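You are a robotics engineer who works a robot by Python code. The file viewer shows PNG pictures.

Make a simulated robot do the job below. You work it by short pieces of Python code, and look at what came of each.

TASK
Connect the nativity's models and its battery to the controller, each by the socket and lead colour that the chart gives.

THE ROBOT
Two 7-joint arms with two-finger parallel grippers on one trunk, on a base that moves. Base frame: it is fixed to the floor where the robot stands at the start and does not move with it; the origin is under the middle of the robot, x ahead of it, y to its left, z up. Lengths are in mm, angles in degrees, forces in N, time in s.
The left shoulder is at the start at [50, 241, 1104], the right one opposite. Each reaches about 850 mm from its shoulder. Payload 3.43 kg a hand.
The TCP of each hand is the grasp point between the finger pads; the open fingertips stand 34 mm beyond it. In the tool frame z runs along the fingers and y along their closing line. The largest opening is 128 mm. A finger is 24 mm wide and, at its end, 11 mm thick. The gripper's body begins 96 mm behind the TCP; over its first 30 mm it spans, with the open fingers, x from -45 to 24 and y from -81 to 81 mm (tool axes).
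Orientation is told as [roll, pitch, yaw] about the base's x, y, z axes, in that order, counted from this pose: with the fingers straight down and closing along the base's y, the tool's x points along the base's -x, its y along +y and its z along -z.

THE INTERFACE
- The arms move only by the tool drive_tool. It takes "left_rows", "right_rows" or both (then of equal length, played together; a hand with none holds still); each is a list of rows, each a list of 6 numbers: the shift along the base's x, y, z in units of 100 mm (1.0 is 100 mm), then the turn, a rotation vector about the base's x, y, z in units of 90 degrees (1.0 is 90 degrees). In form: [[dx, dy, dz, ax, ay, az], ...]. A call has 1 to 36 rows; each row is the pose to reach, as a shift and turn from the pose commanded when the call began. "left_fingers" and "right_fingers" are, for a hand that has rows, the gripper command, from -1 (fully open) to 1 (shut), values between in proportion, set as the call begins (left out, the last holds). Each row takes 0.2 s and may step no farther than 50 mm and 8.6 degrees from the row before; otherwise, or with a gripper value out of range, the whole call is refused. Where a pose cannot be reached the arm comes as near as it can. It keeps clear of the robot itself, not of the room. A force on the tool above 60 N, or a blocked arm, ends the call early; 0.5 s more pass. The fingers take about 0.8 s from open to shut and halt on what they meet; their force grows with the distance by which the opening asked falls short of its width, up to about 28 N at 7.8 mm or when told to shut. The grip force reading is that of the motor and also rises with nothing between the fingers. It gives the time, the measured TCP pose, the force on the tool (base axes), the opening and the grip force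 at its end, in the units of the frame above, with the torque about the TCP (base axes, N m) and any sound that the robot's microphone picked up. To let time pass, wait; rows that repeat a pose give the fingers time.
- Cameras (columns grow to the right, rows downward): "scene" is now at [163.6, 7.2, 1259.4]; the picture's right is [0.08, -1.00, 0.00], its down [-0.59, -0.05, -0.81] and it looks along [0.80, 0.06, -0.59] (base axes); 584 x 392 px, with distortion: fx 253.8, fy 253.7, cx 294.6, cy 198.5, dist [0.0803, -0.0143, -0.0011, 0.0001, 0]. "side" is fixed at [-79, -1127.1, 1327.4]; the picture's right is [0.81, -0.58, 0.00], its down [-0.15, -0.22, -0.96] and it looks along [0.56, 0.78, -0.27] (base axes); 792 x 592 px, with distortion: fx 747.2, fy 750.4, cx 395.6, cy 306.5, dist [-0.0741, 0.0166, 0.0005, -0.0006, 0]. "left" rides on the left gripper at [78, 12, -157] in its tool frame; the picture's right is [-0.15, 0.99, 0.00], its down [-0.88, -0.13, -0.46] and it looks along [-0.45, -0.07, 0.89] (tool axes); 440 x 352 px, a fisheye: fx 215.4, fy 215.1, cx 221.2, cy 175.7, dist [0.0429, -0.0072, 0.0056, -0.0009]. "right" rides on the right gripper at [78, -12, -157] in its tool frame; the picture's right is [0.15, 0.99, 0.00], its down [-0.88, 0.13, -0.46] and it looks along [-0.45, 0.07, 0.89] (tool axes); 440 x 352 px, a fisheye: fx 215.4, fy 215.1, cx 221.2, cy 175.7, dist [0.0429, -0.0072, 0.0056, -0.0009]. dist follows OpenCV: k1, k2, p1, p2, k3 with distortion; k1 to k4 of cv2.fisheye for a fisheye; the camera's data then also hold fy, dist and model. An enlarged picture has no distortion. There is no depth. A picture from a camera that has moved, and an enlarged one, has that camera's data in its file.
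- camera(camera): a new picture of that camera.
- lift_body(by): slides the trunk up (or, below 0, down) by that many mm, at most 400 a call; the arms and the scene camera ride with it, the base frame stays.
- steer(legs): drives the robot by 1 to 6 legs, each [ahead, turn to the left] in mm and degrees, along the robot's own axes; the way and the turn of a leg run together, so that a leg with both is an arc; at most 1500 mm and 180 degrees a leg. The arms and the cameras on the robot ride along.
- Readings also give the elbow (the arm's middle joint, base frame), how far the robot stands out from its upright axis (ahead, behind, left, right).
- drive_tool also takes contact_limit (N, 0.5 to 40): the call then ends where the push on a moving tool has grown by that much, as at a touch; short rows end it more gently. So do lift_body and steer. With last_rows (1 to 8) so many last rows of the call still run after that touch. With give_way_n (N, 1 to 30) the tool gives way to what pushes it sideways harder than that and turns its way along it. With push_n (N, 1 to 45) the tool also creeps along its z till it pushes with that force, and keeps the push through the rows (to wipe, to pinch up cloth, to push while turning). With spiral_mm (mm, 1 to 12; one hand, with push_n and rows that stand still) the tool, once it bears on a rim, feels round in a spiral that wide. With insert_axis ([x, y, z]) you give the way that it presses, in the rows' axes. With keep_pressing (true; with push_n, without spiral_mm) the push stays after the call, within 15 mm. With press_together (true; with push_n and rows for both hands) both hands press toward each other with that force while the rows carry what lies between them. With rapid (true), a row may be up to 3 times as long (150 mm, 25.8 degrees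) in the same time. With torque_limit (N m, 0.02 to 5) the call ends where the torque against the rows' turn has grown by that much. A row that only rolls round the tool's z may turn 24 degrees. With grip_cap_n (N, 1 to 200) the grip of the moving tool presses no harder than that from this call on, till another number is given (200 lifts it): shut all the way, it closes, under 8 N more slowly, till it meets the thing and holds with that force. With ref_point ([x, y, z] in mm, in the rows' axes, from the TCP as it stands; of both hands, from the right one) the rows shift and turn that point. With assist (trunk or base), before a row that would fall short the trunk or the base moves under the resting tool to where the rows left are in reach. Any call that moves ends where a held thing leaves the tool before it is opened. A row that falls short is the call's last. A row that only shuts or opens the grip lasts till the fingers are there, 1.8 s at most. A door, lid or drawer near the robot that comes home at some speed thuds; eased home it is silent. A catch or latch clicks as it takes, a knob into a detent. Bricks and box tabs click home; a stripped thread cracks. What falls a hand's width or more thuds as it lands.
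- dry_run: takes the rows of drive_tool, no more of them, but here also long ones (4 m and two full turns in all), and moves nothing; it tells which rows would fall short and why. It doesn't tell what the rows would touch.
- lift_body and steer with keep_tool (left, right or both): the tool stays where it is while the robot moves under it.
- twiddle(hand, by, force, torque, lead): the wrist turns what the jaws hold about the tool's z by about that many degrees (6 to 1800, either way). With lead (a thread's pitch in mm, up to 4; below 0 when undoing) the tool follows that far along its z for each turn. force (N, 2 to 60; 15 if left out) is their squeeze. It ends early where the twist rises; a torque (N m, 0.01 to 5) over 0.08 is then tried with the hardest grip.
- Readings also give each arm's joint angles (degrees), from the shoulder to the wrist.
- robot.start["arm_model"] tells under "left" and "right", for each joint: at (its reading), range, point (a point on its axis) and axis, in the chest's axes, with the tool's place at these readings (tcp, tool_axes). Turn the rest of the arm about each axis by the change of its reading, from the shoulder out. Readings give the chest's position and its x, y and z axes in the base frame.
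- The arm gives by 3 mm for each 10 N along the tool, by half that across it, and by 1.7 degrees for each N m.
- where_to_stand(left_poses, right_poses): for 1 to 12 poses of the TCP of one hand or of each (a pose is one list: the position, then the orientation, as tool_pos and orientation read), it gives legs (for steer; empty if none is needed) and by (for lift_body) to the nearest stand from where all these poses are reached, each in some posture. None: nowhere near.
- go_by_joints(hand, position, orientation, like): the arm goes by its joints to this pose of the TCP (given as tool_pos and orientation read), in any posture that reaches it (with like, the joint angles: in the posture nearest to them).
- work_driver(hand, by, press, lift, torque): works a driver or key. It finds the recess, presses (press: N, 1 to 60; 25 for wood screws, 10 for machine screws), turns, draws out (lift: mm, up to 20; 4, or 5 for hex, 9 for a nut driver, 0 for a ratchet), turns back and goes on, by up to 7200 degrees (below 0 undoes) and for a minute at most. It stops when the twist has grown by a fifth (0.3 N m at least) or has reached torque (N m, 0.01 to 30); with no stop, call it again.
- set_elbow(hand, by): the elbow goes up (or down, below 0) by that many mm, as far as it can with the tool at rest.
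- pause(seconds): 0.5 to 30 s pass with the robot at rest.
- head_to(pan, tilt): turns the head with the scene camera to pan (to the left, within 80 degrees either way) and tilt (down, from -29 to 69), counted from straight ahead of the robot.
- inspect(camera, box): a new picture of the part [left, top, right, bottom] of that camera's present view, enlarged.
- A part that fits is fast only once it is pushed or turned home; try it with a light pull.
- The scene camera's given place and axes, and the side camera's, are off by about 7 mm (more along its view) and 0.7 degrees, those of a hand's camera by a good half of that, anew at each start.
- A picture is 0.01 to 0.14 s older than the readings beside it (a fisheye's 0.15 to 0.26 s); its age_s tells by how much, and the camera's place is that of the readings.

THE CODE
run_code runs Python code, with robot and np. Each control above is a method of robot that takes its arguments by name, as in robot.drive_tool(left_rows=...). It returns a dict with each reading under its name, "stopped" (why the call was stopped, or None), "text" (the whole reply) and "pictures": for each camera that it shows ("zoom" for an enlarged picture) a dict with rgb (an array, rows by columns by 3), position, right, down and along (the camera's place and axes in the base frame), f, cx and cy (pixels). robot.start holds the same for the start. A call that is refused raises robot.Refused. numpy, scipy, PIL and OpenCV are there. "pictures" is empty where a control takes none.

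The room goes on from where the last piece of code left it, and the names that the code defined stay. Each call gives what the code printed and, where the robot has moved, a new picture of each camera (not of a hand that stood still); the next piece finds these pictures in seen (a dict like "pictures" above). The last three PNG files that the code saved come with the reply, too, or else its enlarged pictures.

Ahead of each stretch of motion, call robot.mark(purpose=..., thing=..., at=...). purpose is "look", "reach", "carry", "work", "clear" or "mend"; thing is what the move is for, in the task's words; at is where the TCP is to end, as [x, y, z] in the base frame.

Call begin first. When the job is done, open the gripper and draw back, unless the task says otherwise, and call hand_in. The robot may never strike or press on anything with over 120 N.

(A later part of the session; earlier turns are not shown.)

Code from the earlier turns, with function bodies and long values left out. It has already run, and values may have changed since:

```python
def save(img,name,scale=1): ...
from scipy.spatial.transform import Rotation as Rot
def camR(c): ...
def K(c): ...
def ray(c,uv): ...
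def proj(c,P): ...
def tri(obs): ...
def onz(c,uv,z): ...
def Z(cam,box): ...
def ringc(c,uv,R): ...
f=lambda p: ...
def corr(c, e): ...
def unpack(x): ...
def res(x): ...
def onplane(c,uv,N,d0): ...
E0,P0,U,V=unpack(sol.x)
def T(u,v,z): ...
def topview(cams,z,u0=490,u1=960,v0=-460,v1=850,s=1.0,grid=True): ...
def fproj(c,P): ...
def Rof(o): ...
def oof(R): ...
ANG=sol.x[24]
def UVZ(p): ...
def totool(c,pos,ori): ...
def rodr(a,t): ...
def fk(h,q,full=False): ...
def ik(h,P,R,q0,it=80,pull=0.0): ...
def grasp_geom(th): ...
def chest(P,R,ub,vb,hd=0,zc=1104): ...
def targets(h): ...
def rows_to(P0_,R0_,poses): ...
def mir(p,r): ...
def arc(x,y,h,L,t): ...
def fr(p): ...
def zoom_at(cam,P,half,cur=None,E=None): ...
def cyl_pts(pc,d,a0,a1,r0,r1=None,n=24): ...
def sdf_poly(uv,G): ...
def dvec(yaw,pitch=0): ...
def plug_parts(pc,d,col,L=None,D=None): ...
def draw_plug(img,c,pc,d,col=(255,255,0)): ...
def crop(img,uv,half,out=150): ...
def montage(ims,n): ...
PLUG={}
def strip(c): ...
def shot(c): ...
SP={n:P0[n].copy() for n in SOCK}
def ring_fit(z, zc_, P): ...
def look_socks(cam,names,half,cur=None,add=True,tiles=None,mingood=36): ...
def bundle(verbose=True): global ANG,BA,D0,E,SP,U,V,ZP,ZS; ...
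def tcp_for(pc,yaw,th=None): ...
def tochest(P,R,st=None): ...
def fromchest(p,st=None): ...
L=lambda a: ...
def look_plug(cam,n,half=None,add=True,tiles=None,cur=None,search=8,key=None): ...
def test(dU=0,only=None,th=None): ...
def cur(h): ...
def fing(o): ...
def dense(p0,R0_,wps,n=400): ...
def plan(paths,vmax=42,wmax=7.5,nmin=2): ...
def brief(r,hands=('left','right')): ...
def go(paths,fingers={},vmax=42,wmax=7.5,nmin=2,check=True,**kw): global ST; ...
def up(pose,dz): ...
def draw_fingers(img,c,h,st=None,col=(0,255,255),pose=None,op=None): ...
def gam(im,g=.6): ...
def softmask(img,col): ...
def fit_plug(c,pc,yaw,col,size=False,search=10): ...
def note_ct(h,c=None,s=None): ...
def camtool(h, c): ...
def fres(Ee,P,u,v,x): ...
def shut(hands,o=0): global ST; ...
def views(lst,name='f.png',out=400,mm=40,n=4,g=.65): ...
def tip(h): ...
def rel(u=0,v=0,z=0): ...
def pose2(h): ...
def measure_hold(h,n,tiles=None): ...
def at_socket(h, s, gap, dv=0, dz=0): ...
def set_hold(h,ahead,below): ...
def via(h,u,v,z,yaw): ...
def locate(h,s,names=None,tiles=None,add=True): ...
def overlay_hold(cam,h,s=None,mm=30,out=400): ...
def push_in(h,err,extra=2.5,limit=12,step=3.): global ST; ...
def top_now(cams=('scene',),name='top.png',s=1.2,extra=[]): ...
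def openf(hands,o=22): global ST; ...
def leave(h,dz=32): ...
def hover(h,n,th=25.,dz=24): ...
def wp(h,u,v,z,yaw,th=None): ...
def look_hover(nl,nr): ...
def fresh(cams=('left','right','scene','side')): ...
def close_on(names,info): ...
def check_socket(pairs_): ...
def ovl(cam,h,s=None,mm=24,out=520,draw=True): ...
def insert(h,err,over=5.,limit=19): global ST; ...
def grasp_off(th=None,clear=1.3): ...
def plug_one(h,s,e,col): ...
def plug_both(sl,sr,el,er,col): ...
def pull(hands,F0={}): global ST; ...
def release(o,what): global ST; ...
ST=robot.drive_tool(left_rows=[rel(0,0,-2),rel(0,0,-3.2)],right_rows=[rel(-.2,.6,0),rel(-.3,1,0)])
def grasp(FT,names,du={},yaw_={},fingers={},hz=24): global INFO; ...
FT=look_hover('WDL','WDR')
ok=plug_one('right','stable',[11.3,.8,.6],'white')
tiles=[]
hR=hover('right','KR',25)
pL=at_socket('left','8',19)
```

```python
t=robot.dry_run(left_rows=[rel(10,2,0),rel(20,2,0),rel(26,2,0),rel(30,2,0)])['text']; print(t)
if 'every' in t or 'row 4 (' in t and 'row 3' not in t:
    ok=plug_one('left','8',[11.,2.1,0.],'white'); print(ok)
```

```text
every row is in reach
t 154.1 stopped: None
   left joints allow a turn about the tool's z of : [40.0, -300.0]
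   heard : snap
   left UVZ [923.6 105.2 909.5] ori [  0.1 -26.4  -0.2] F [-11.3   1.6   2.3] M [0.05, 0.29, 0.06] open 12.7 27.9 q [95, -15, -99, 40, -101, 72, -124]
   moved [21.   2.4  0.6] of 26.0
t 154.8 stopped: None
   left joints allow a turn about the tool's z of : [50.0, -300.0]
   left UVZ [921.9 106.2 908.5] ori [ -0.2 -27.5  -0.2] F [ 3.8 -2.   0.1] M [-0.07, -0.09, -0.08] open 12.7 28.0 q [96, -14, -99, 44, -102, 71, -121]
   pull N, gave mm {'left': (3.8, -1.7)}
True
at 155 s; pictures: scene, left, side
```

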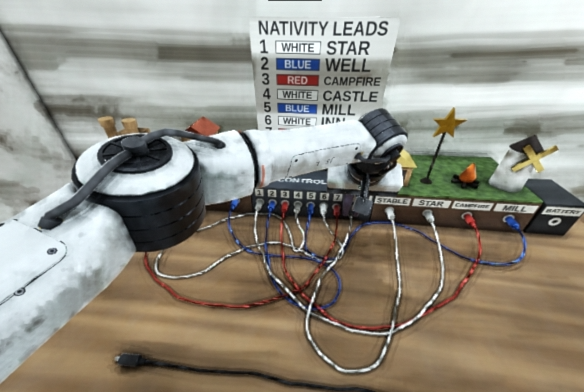

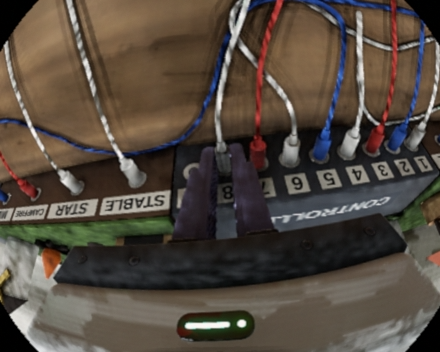

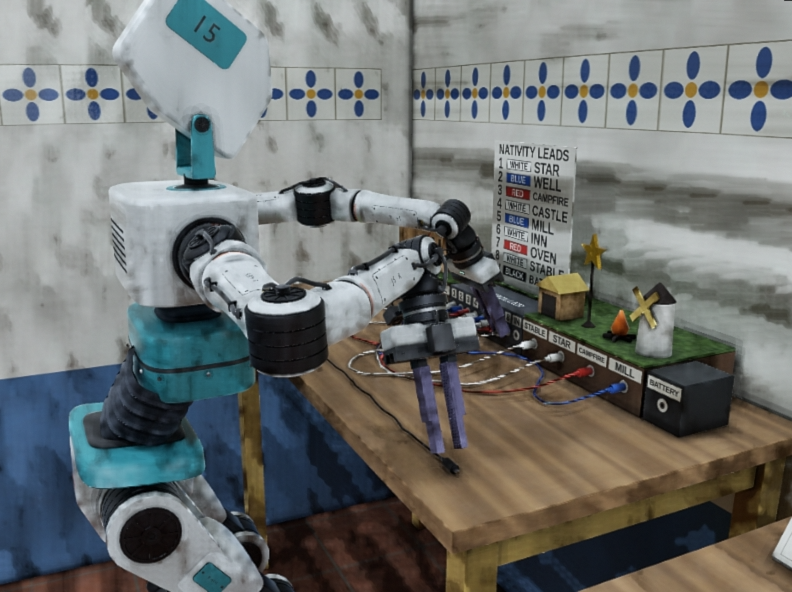

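```python
rb=np.r_[ST['robot x, y, heading'][:2],0]
def turned(pose,a):
    Rz=Rot.from_euler('z',-a,degrees=True).as_matrix(); return rb+Rz@(pose[0]-rb),Rz@pose[1]
for th,a in ((31,0),(33,0),(35,0),(37,0),(27,-5),(27,-7),(27,-9)):
    g=tcp_for(PLUG['KL']['P'],PLUG['KL']['yaw'],th); k=tcp_for(SP['IN']-U*6,ANG,th)
    sl=[leave('left',38),wp('left',750,290,965,45,th),up(g,24),g,up(g,50),wp('left',740,230,980,40,th),turned((k[0]-U*30,k[1]),a),turned(k,a)]
    print(th,a,robot.dry_run(left_rows=rows_to(*cur('left'),sl))['text'][:140])
for a in (0,-5,-7,-9):
    k=tcp_for(SP['batt']-U*6,ANG,25)
    print('right',a,robot.dry_run(right_rows=rows_to(*cur('right'),[wp('right',740,-320,980,-40,25),turned((k[0]-U*30,k[1]),a),turned(k,a)]))['text'][:140])
```

```text
31 0 left hand would fall short: row 8 (row 8: the arm would meet the robot's body; short by 20.0 mm and 0.0 degrees; no clear posture reaches th
33 0 left hand would fall short: row 8 (row 8: the arm would meet the robot's body; short by 10.0 mm and 0.0 degrees; no clear posture reaches th
35 0 every row is in reach
37 0 every row is in reach
27 -5 every row is in reach
27 -7 every row is in reach
27 -9 every row is in reach
right 0 every row is in reach
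right -5 every row is in reach
right -7 every row is in reach
right -9 every row is in reach
at 155 s; pictures: scene, side
```

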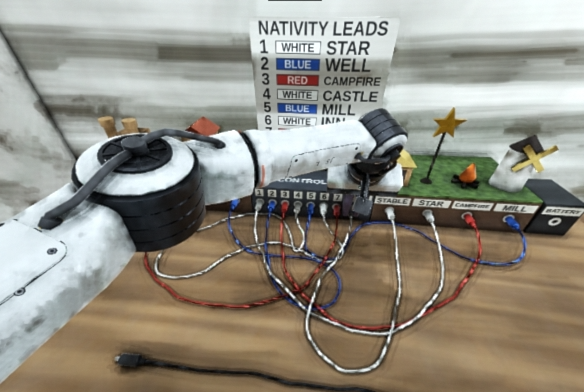

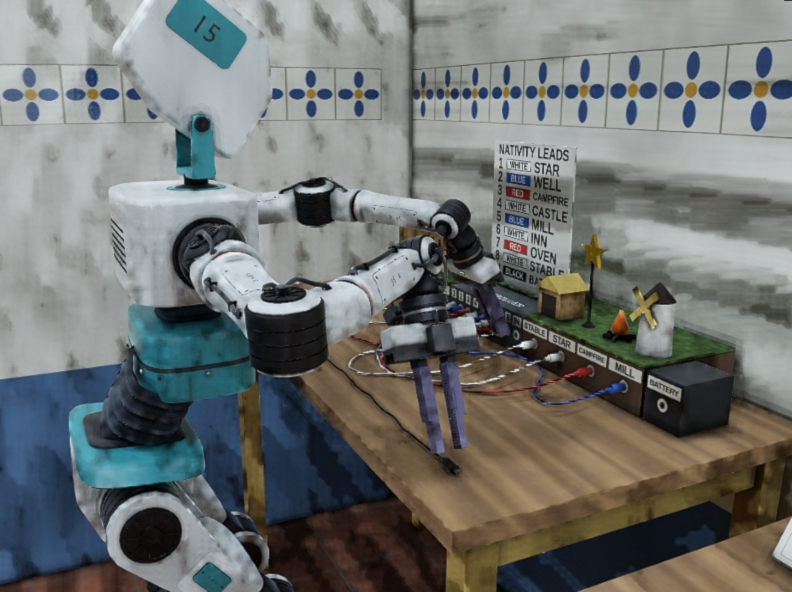

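```python
release({'left':20},'white plug in socket 8')
hL=hover('left','KL',27)
robot.mark(purpose='reach',thing='both plugs of the black lead for IN and BATTERY',at=L(hL[0]))
go({'left':[leave('left',40),wp('left',760,280,972,45),up(hL,20),hL]})
fresh(); FT=look_hover('KL','KR')
```

```text
t 155.5 stopped: None
   left joints allow a turn about the tool's z of : [50.0, -300.0]
   left UVZ [922.5 107.4 906.5] ori [ -0.2 -27.   -0.2] F [ 0.5 -0.   0.2] M [-0.0, 0.02, 0.01] open 19.7 0.0 q [96, -14, -99, 43, -101, 72, -122]
t 159.3 stopped: None
   left joints allow a turn about the tool's z of : [160.0, -180.0]
   left UVZ [596.7 428.3 901.8] ori [  0.  -27.   88.8] F [ 0.1 -0.2  0.4] M [-0.0, 0.01, 0.0] open 19.7 0.1 q [116, 37, -116, 131, -82, 97, -5]
    left miss [-0.5  0.3  1.6] 0.1
left KL [598.4 444.6 846.3] d [ 0.8 -0.3  0. ] yaw 88.0 err 0.38
right KR [ 586.6 -312.5  846.3] d [ 0.4 -0.8  0. ] yaw -90.7 err 0.32
at 159 s; pictures: scene, left, side, m.png
```

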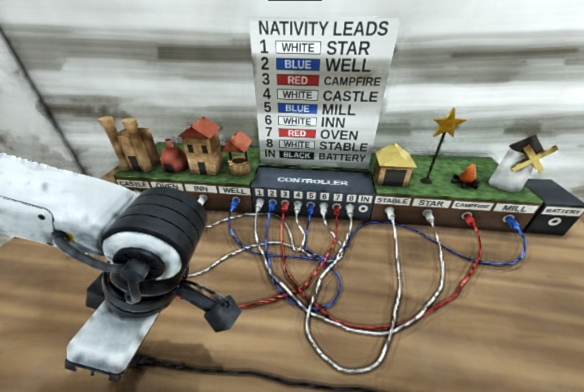

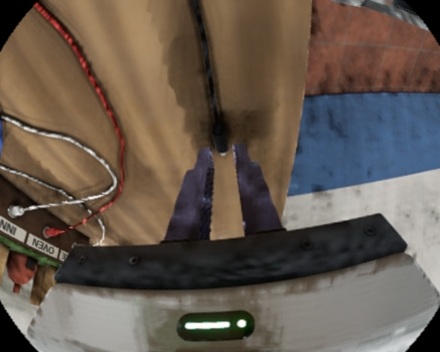

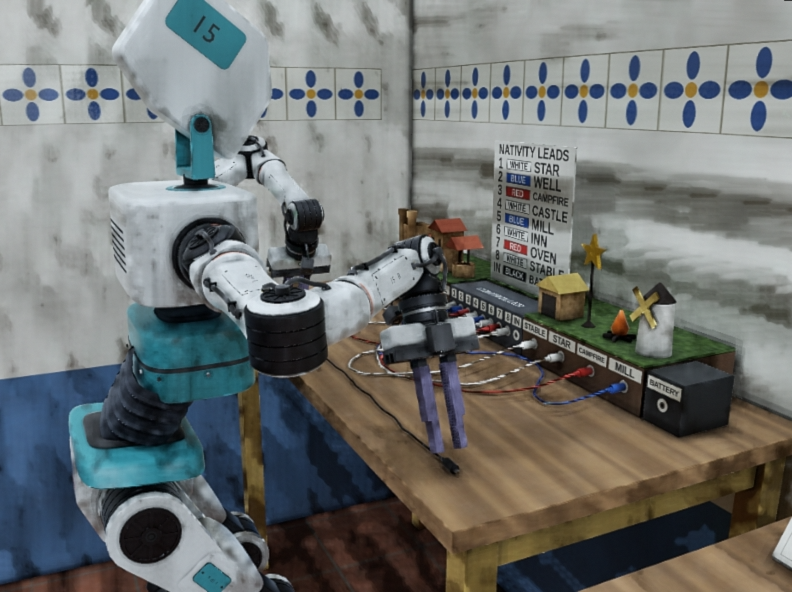

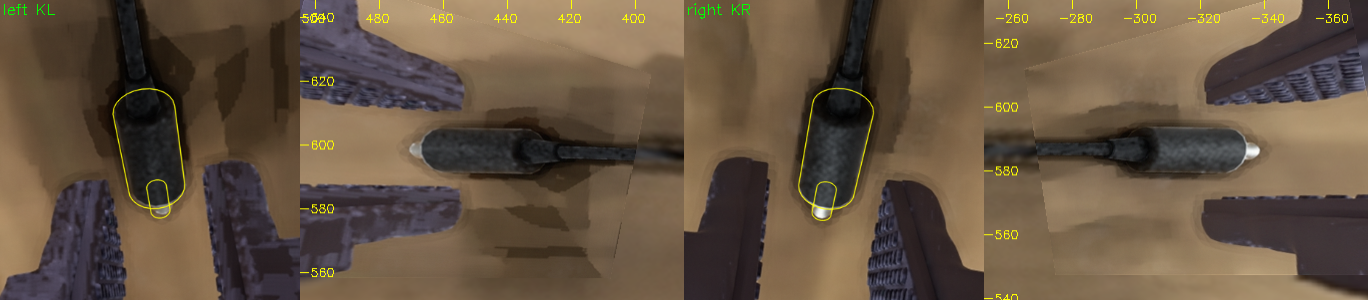

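```python
if grasp(FT,{'left':'KL','right':'KR'}):
    pL=at_socket('left','IN',19); pR=at_socket('right','batt',19)
    robot.mark(purpose='carry',thing='black lead to IN and BATTERY',at=L(pL[0]))
    go({'left':[via('left',610,395,935,82),via('left',730,215,1000,47)],'right':[via('right',605,-285,930,-82),via('right',770,-275,990,-33)]},vmax=38)
    ST=robot.steer(legs=[[0,-7]]); brief(ST); print(ST['robot x, y, heading'])
    if not ST['stopped']:
        go({'left':[via('left',850,82,958,8),pL],'right':[via('right',850,-333,950,-8),pR]},vmax=38)
        ERR=check_socket([('left','IN'),('right','batt')])
```

```text
t 160.8 stopped: None
   left joints allow a turn about the tool's z of : [160.0, -180.0]
   right joints allow a turn about the tool's z of : [40.0, -300.0]
   left UVZ [599.3 426.8 876.6] ori [  0.1 -27.2  88.2] F [-0.6  0.5  0. ] M [-0.02, -0.01, 0.02] open 19.7 0.0 q [113, 36, -118, 131, -86, 95, -4]
   right UVZ [ 586.6 -294.   877. ] ori [  0.1 -25.1 -91.1] F [-0.3  0.4 -0.5] M [-0.02, 0.01, -0.04] open 24.2 0.2 q [118, 96, -120, 133, 67, -106, 128]
    left miss [ 2.3 -1.3 -0.7] 0.3
    right miss [-0.9  0.2  0.9] 0.3
t 161.6 stopped: None
   left_mean force : [-0.47, -0.05, -0.13]
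   right_mean force : [-0.07, 0.22, 0.11]
   left joints allow a turn about the tool's z of : [160.0, -180.0]
   right joints allow a turn about the tool's z of : [40.0, -300.0]
   left UVZ [599.3 426.8 876.6] ori [  0.  -27.2  88.2] F [-0.6  0.6 -0.1] M [-0.03, -0.02, 0.04] open 12.5 27.7 q [113, 36, -118, 131, -86, 95, -4]
   right UVZ [ 586.9 -293.9  877. ] ori [ -0.4 -25.1 -91. ] F [ 0.4 -0.4 -0.1] M [-0.01, -0.01, 0.04] open 12.9 28.8 q [118, 95, -120, 132, 68, -107, 128]
left below 30.3 plan 29.9
right below 30.5 plan 30.1
t 164.3 stopped: None
   left joints allow a turn about the tool's z of : [120.0, -240.0]
   right joints allow a turn about the tool's z of : [110.0, -230.0]
   left UVZ [ 728.7  215.5 1002.2] ori [  0.1 -26.8  46.5] F [-0.2 -0.2 -0.7] M [0.02, 0.01, -0.03] open 12.4 28.0 q [120, 3, -102, 93, -81, 96, -51]
   right UVZ [ 771.2 -275.7  990.4] ori [  0.2 -24.9 -32.8] F [-1.1  0.9  0.6] M [0.05, -0.0, 0.04] open 12.9 28.1 q [125, 78, -111, 107, 78, -88, 62]
    left miss [-1.3  0.5  2.2] 0.5
    right miss [ 1.2 -0.7  0.4] 0.4
t 165.4 stopped: None
   left UVZ [ 730.   161.6 1000.3] ori [  0.1 -26.8  39.6] F [0.2 0.2 0.9] M [0.0, -0.02, 0.02] open 12.4 27.6 q [120, 3, -102, 93, -81, 96, -51]
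   right UVZ [ 711.4 -330.5  989.7] ori [  0.2 -24.8 -39.8] F [ 0.6  0.  -0.2] M [0.0, -0.01, 0.0] open 12.9 28.1 q [125, 78, -111, 107, 78, -89, 62]
[308.3, 130.8, -15.2]
t 167.6 stopped: None
   left joints allow a turn about the tool's z of : [60.0, -280.0]
   right joints allow a turn about the tool's z of : [180.0, -170.0]
   left UVZ [901.1  74.  909.7] ori [ -0.2 -27.3   0.4] F [-0.5  0.1 -0.2] M [-0.01, 0.01, -0.01] open 12.4 28.1 q [101, -6, -107, 56, -97, 71, -108]
   right UVZ [ 905.1 -333.7  909.4] ori [ -0.1 -25.2  -0.1] F [-0.5  1.  -1.1] M [0.0, 0.0, -0.02] open 12.9 28.2 q [100, 49, -106, 54, 101, -62, -2]
    left miss [-1.8  1.3  0.5] 0.5
    right miss [ 2.  -0.3 -0. ] 0.3
left IN rings [] shift [0. 0. 0.] sd [2. 2. 2.] rot [0.0, 0.0] rms 0.0
   socket - pin tip: camera [10.2 -0.5 -0.9]  by reading [11.6 -1.4 -0.7]  plug yaw,pitch 0.2 0.3
right batt rings [] shift [0. 0. 0.] sd [2. 2. 2.] rot [0.0, 0.0] rms 0.0
   socket - pin tip: camera [ 7.6  0.8 -1.2]  by reading [ 7.9  0.4 -0.1]  plug yaw,pitch -0.2 0.2
at 168 s; pictures: scene, right, left, side, m.png
```

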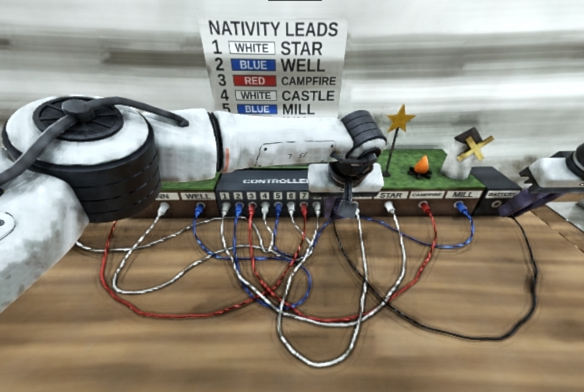

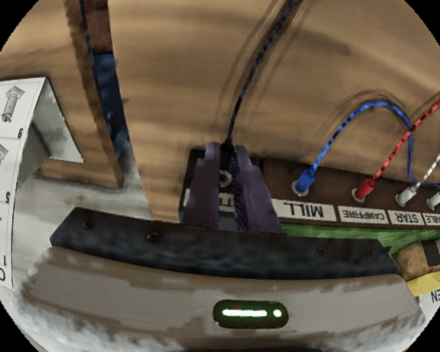

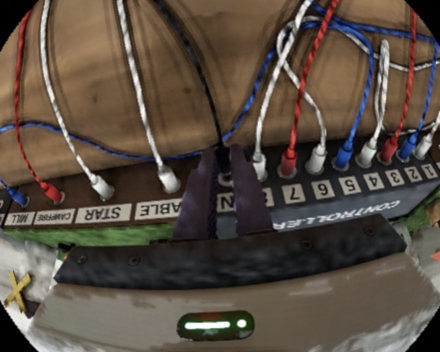

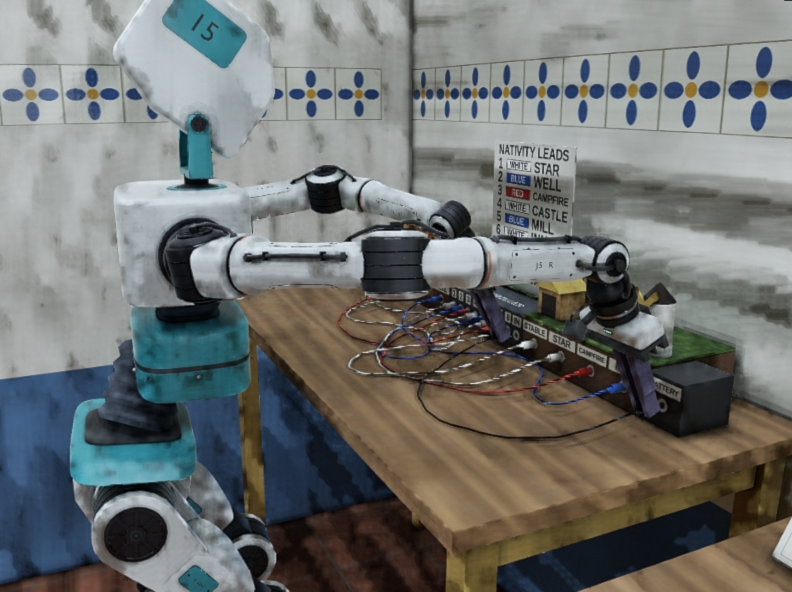

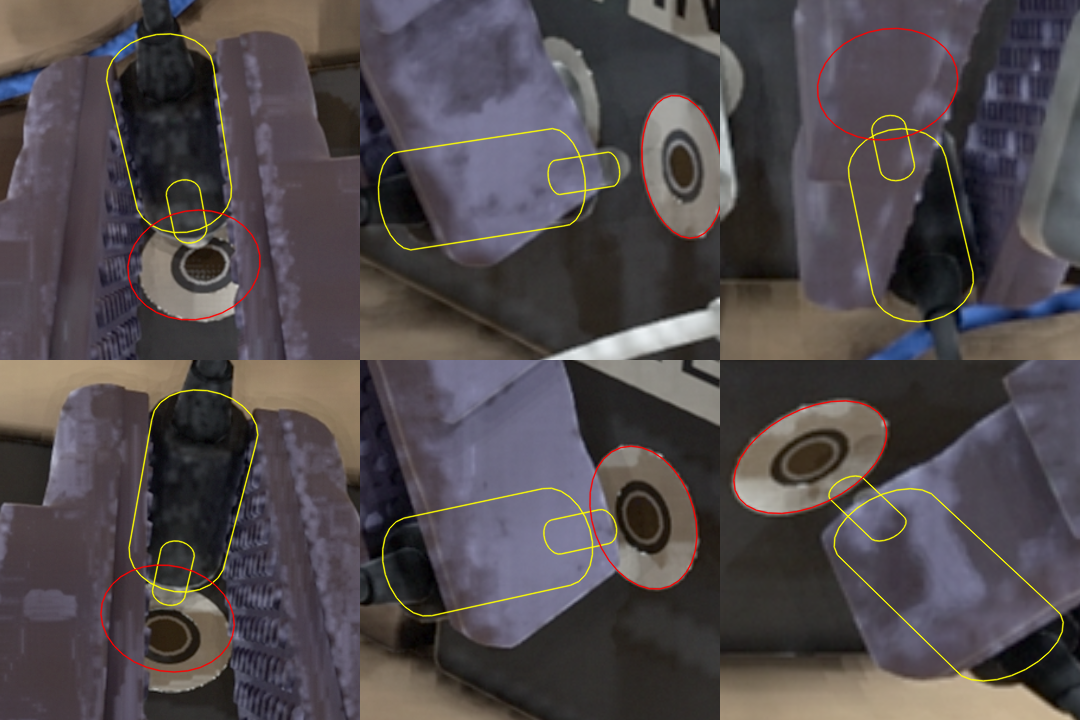

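```python
print(robot.dry_run(left_rows=[rel(10,.6,-1.3),rel(30,.6,-1.3)],right_rows=[rel(10,.6,.4),rel(30,.6,.4)])['text'])
ok=plug_both('IN','batt',[9.8,.6,-1.4],[9.6,.6,.4],'black'); print(ok)
```

```text
every row is in reach
t 169.4 stopped: None
   left joints allow a turn about the tool's z of : [50.0, -290.0]
   heard : snap
   left UVZ [923.5  73.6 908.1] ori [  0.  -26.3   0.1] F [-9.1  1.2 -0.5] M [0.04, 0.2, 0.04] open 12.4 28.5 q [99, -10, -106, 46, -95, 71, -116]
   moved [22.4 -0.3 -1.6] of 24.8
t 171.2 stopped: None
   right joints allow a turn about the tool's z of : [180.0, -160.0]
   heard : snap
   right UVZ [ 924.3 -332.5  910.6] ori [  0.2 -24.3  -0.3] F [-8.9  2.9  1.3] M [0.09, 0.28, 0.06] open 12.9 27.7 q [97, 43, -104, 43, 103, -64, -7]
   moved [19.5  2.  -0.3] of 24.6
t 171.8 stopped: None
   left joints allow a turn about the tool's z of : [50.0, -290.0]
   right joints allow a turn about the tool's z of : [180.0, -160.0]
   left UVZ [923.1  73.8 907.6] ori [ -0.3 -27.2   0.3] F [ 2.  -1.2 -0.7] M [-0.02, -0.01, -0.08] open 12.4 28.4 q [100, -9, -107, 49, -96, 70, -114]
   right UVZ [ 924.5 -333.2  909.3] ori [  0.1 -25.3  -0.3] F [ 2.9  1.6 -1. ] M [0.05, -0.06, 0.05] open 12.9 28.3 q [98, 45, -104, 47, 102, -62, -5]
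   pull N, gave mm {'left': (2.0, -0.4), 'right': (2.9, 0.2)}
True
at 172 s; pictures: scene, right, left, side
```

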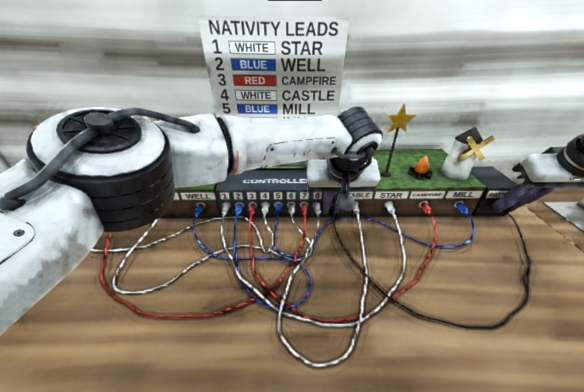

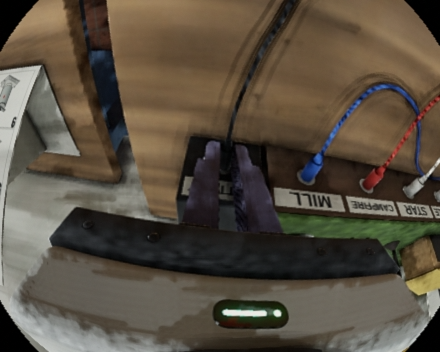

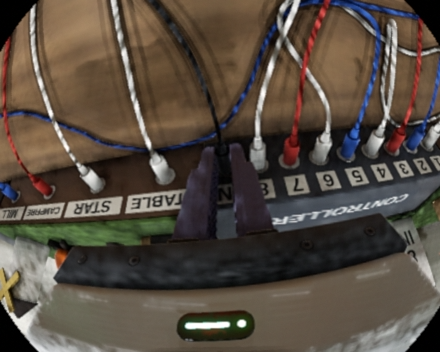

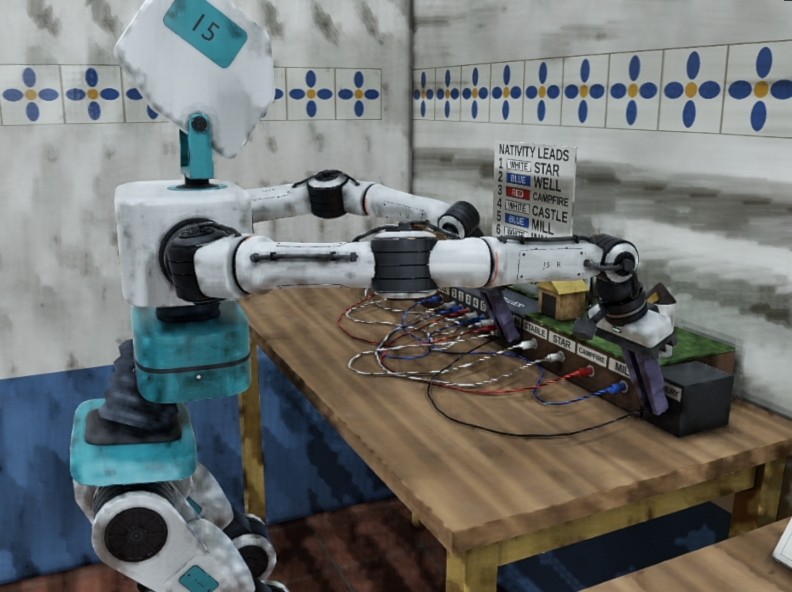

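```python
release({'left':20,'right':24},'black lead in IN and BATTERY')
eL=wp('left',690,520,1030,10); eR=wp('right',680,-270,1030,-10)
robot.mark(purpose='clear',thing='the wired nativity',at=L(eL[0]))
go({'left':[leave('left',42),wp('left',820,230,1005,3),eL],'right':[leave('right',40),wp('right',810,-305,1000,-3),eR]})
fresh()
a=Z('scene',[40,170,220,240]); b=Z('scene',[205,170,355,240]); c=Z('scene',[340,165,530,240])
save(np.hstack([gam(x['rgb'],.8) for x in (a,b,c)]),'f.png')
a=Z('side',[380,245,500,335]); b=Z('side',[440,285,570,365]); c=Z('side',[520,320,690,440])
save(np.hstack([gam(x['rgb'],.7) for x in (a,b)]),'m.png'); save(gam(c['rgb'],.7),'g.png')
```

```text
t 172.7 stopped: None
   left joints allow a turn about the tool's z of : [50.0, -290.0]
   right joints allow a turn about the tool's z of : [180.0, -160.0]
   left UVZ [922.2  73.8 908.5] ori [  0.3 -27.3   0. ] F [-0.1  0.3  0.8] M [0.02, 0.01, 0.0] open 20.3 0.1 q [99, -9, -107, 49, -96, 70, -114]
   right UVZ [ 922.  -334.3  910.5] ori [  0.1 -24.9  -0.2] F [ 0.1 -0.9 -0.1] M [0.0, 0.04, 0.0] open 23.9 0.0 q [98, 45, -104, 46, 102, -63, -5]
t 176.4 stopped: None
   left joints allow a turn about the tool's z of : [50.0, -290.0]
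   right joints allow a turn about the tool's z of : [130.0, -200.0]
   left UVZ [ 688.7  518.  1031.1] ori [ -0.2 -26.7   9.9] F [0.3 0.8 0.5] M [0.03, -0.0, 0.01] open 20.3 0.1 q [131, 87, -100, 133, -90, 98, -121]
   right UVZ [ 679.7 -271.9 1030. ] ori [ -0.3 -25.4 -10. ] F [-0.5 -0.5  0.3] M [0.03, 0.01, 0.01] open 23.9 0.1 q [127, 84, -102, 117, 89, -90, 37]
    left miss [-1.3 -2.   1.1] 0.4
    right miss [-0.3 -1.9  0. ] 0.5
at 176 s; pictures: scene, right, left, side, f.png, m.png, g.png
```

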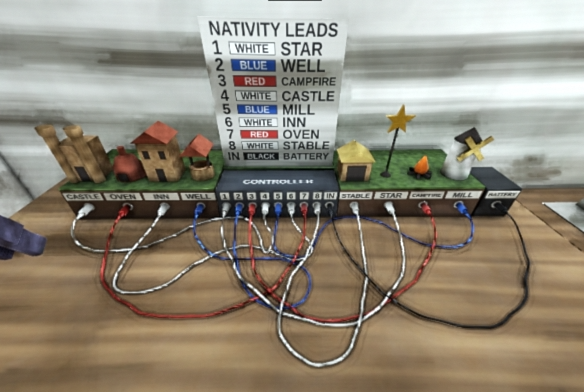

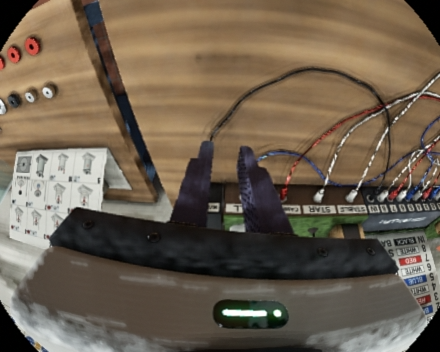

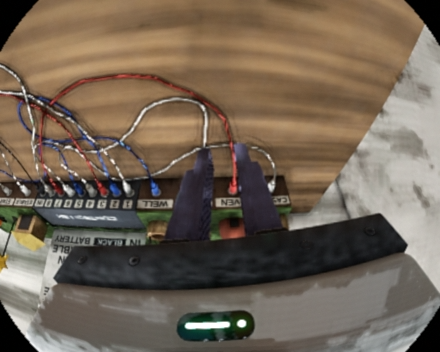

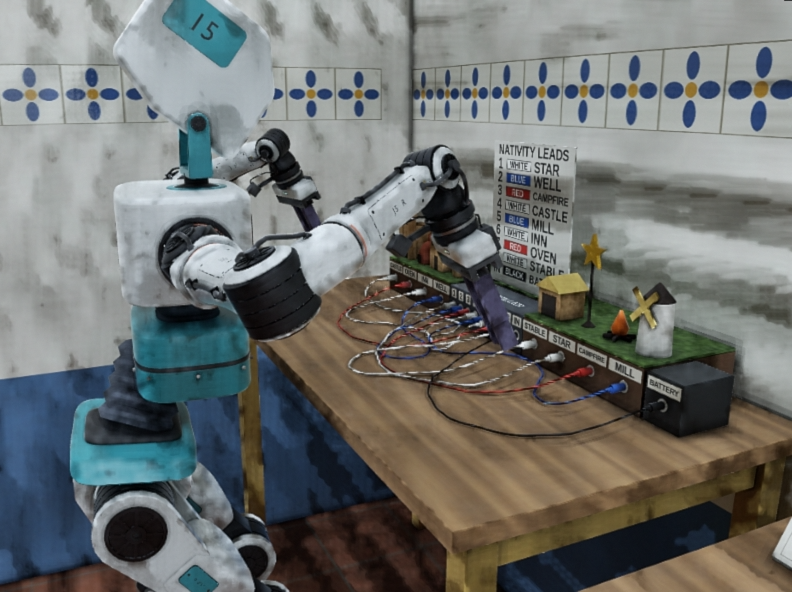

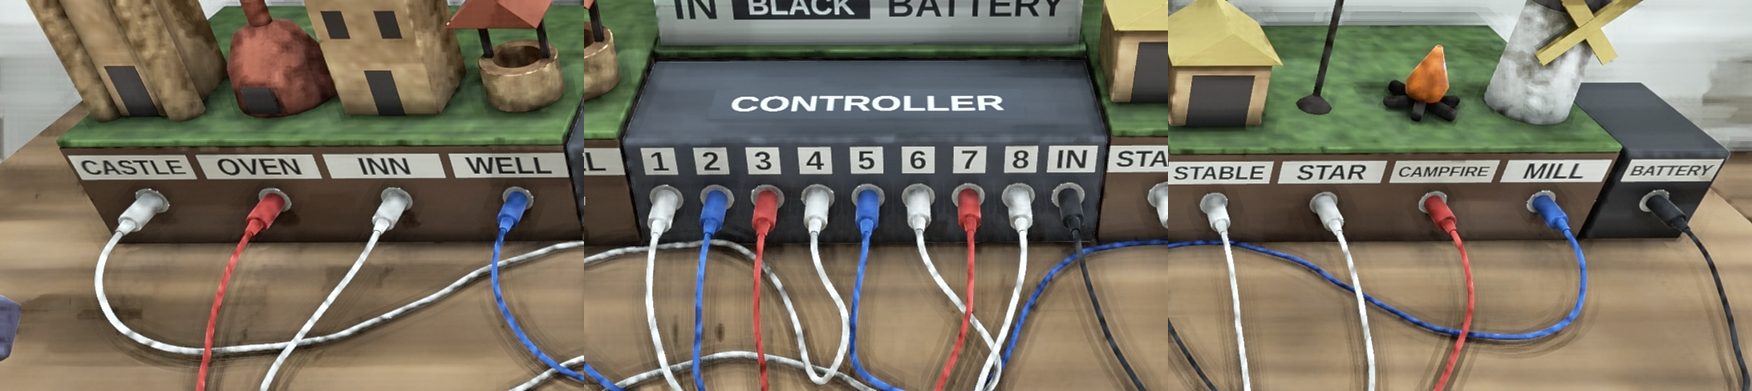

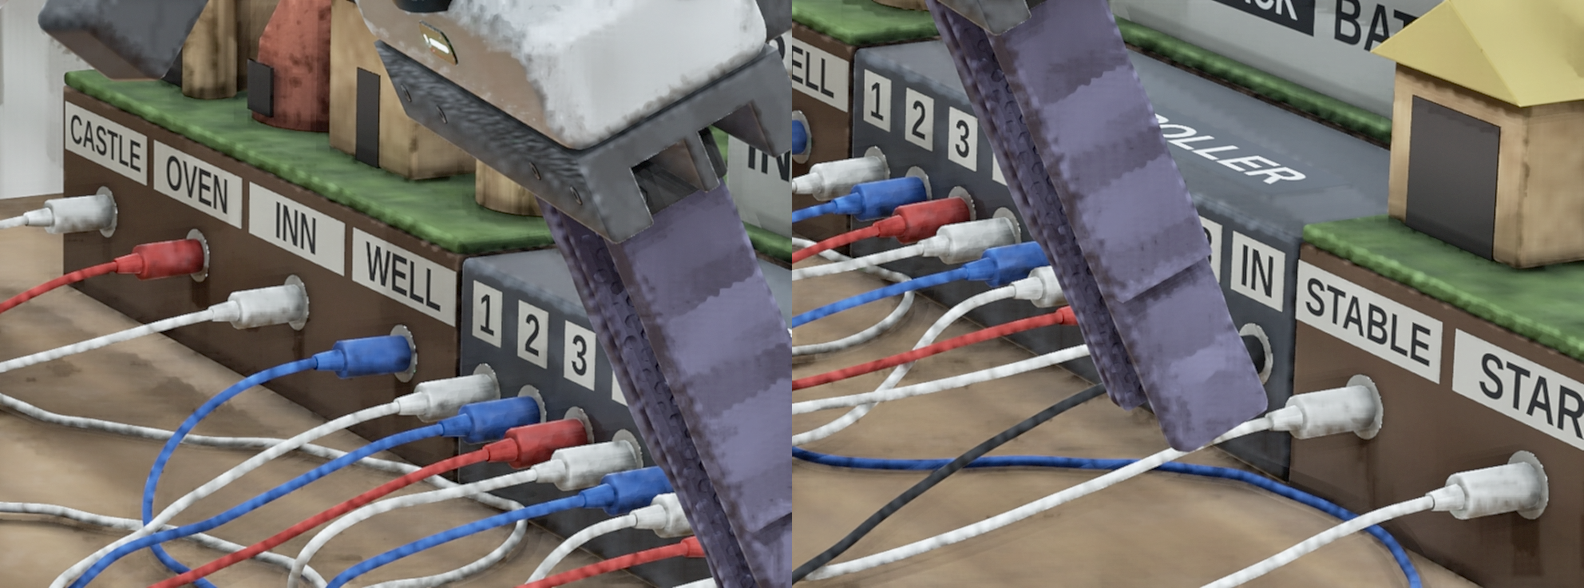

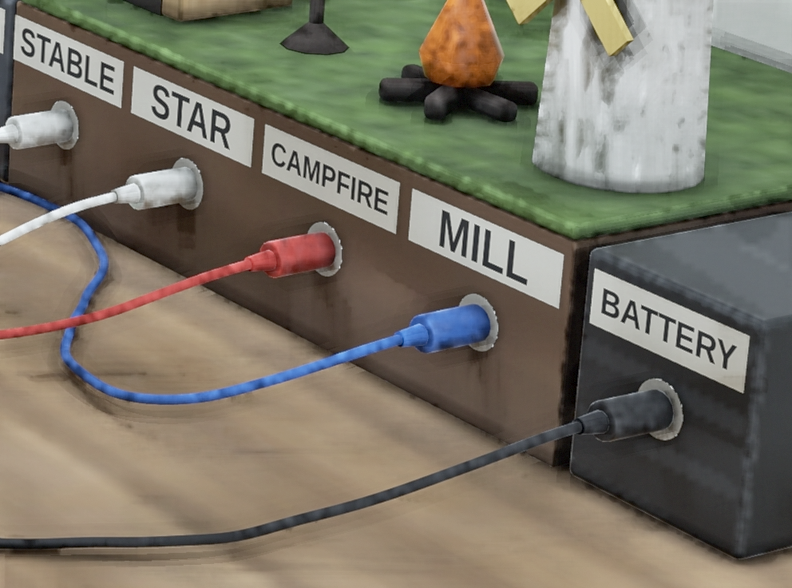

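```python
robot.mark(purpose='clear',thing='the wired nativity',at=L(cur('left')[0]))
ST=robot.drive_tool(left_rows=[[0,0,0,0,0,0]],right_rows=[[0,0,0,0,0,0]],left_fingers=-1,right_fingers=-1); brief(ST)
z=Z('scene',[30,0,550,380]); save(z['rgb'],'final.png',2)
```

```text
t 177.7 stopped: None
   left_mean force : [0.09, 0.06, 0.06]
   right_mean force : [0.22, 0.14, -0.21]
   left joints allow a turn about the tool's z of : [50.0, -290.0]
   right joints allow a turn about the tool's z of : [130.0, -200.0]
   left UVZ [ 688.6  518.2 1031.1] ori [ -0.1 -26.7   9.9] F [-1.  -0.1  0.6] M [0.01, 0.0, 0.03] open 127.9 0.0 q [131, 87, -100, 133, -90, 98, -121]
   right UVZ [ 680.5 -269.3 1028.9] ori [ -0.4 -25.3 -10. ] F [0.6 0.1 0.2] M [-0.01, -0.0, -0.01] open 127.6 0.0 q [127, 84, -102, 116, 89, -90, 37]
at 178 s; pictures: scene, right, left, side, final.png
```

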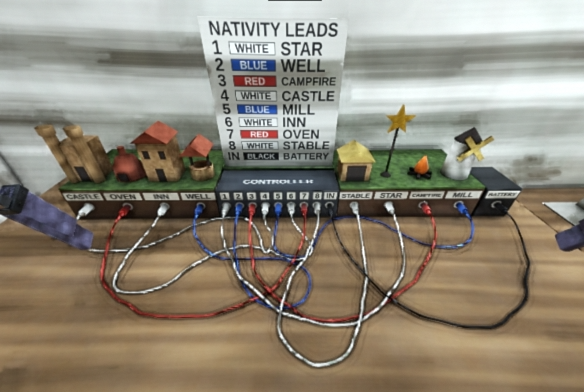

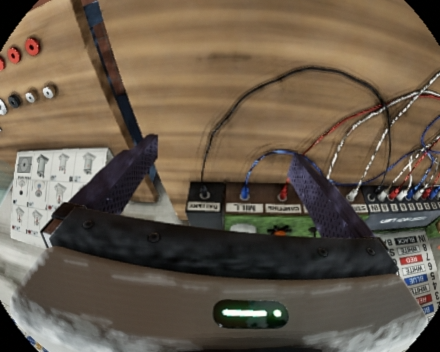

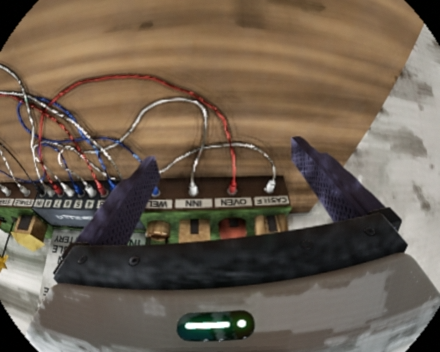

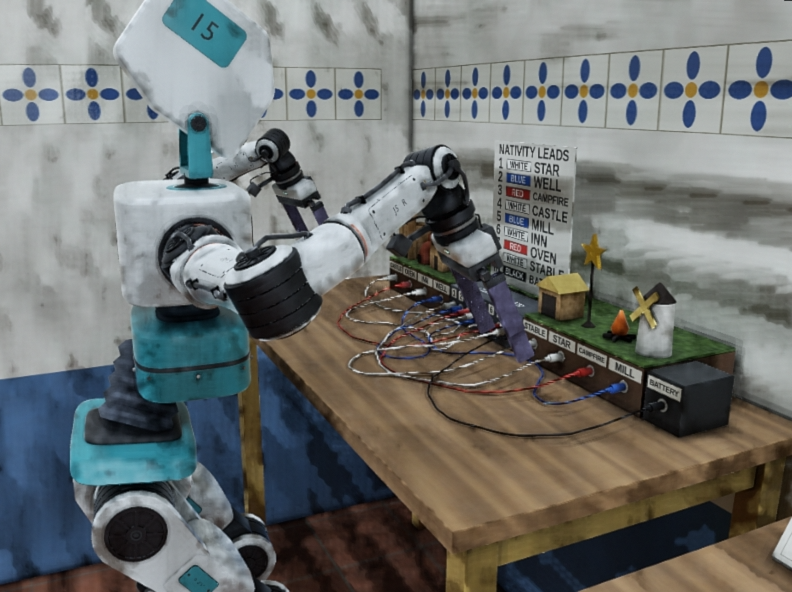

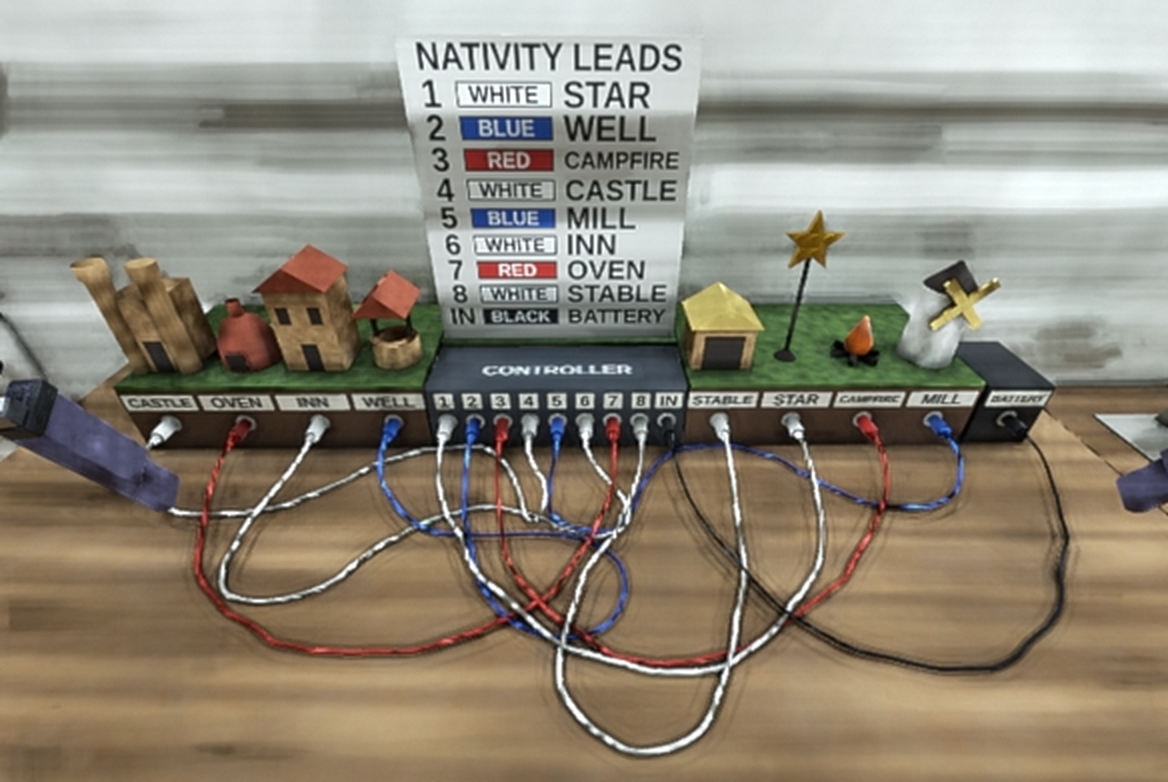

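Request:
hand_in()

```text
Handed in.
```

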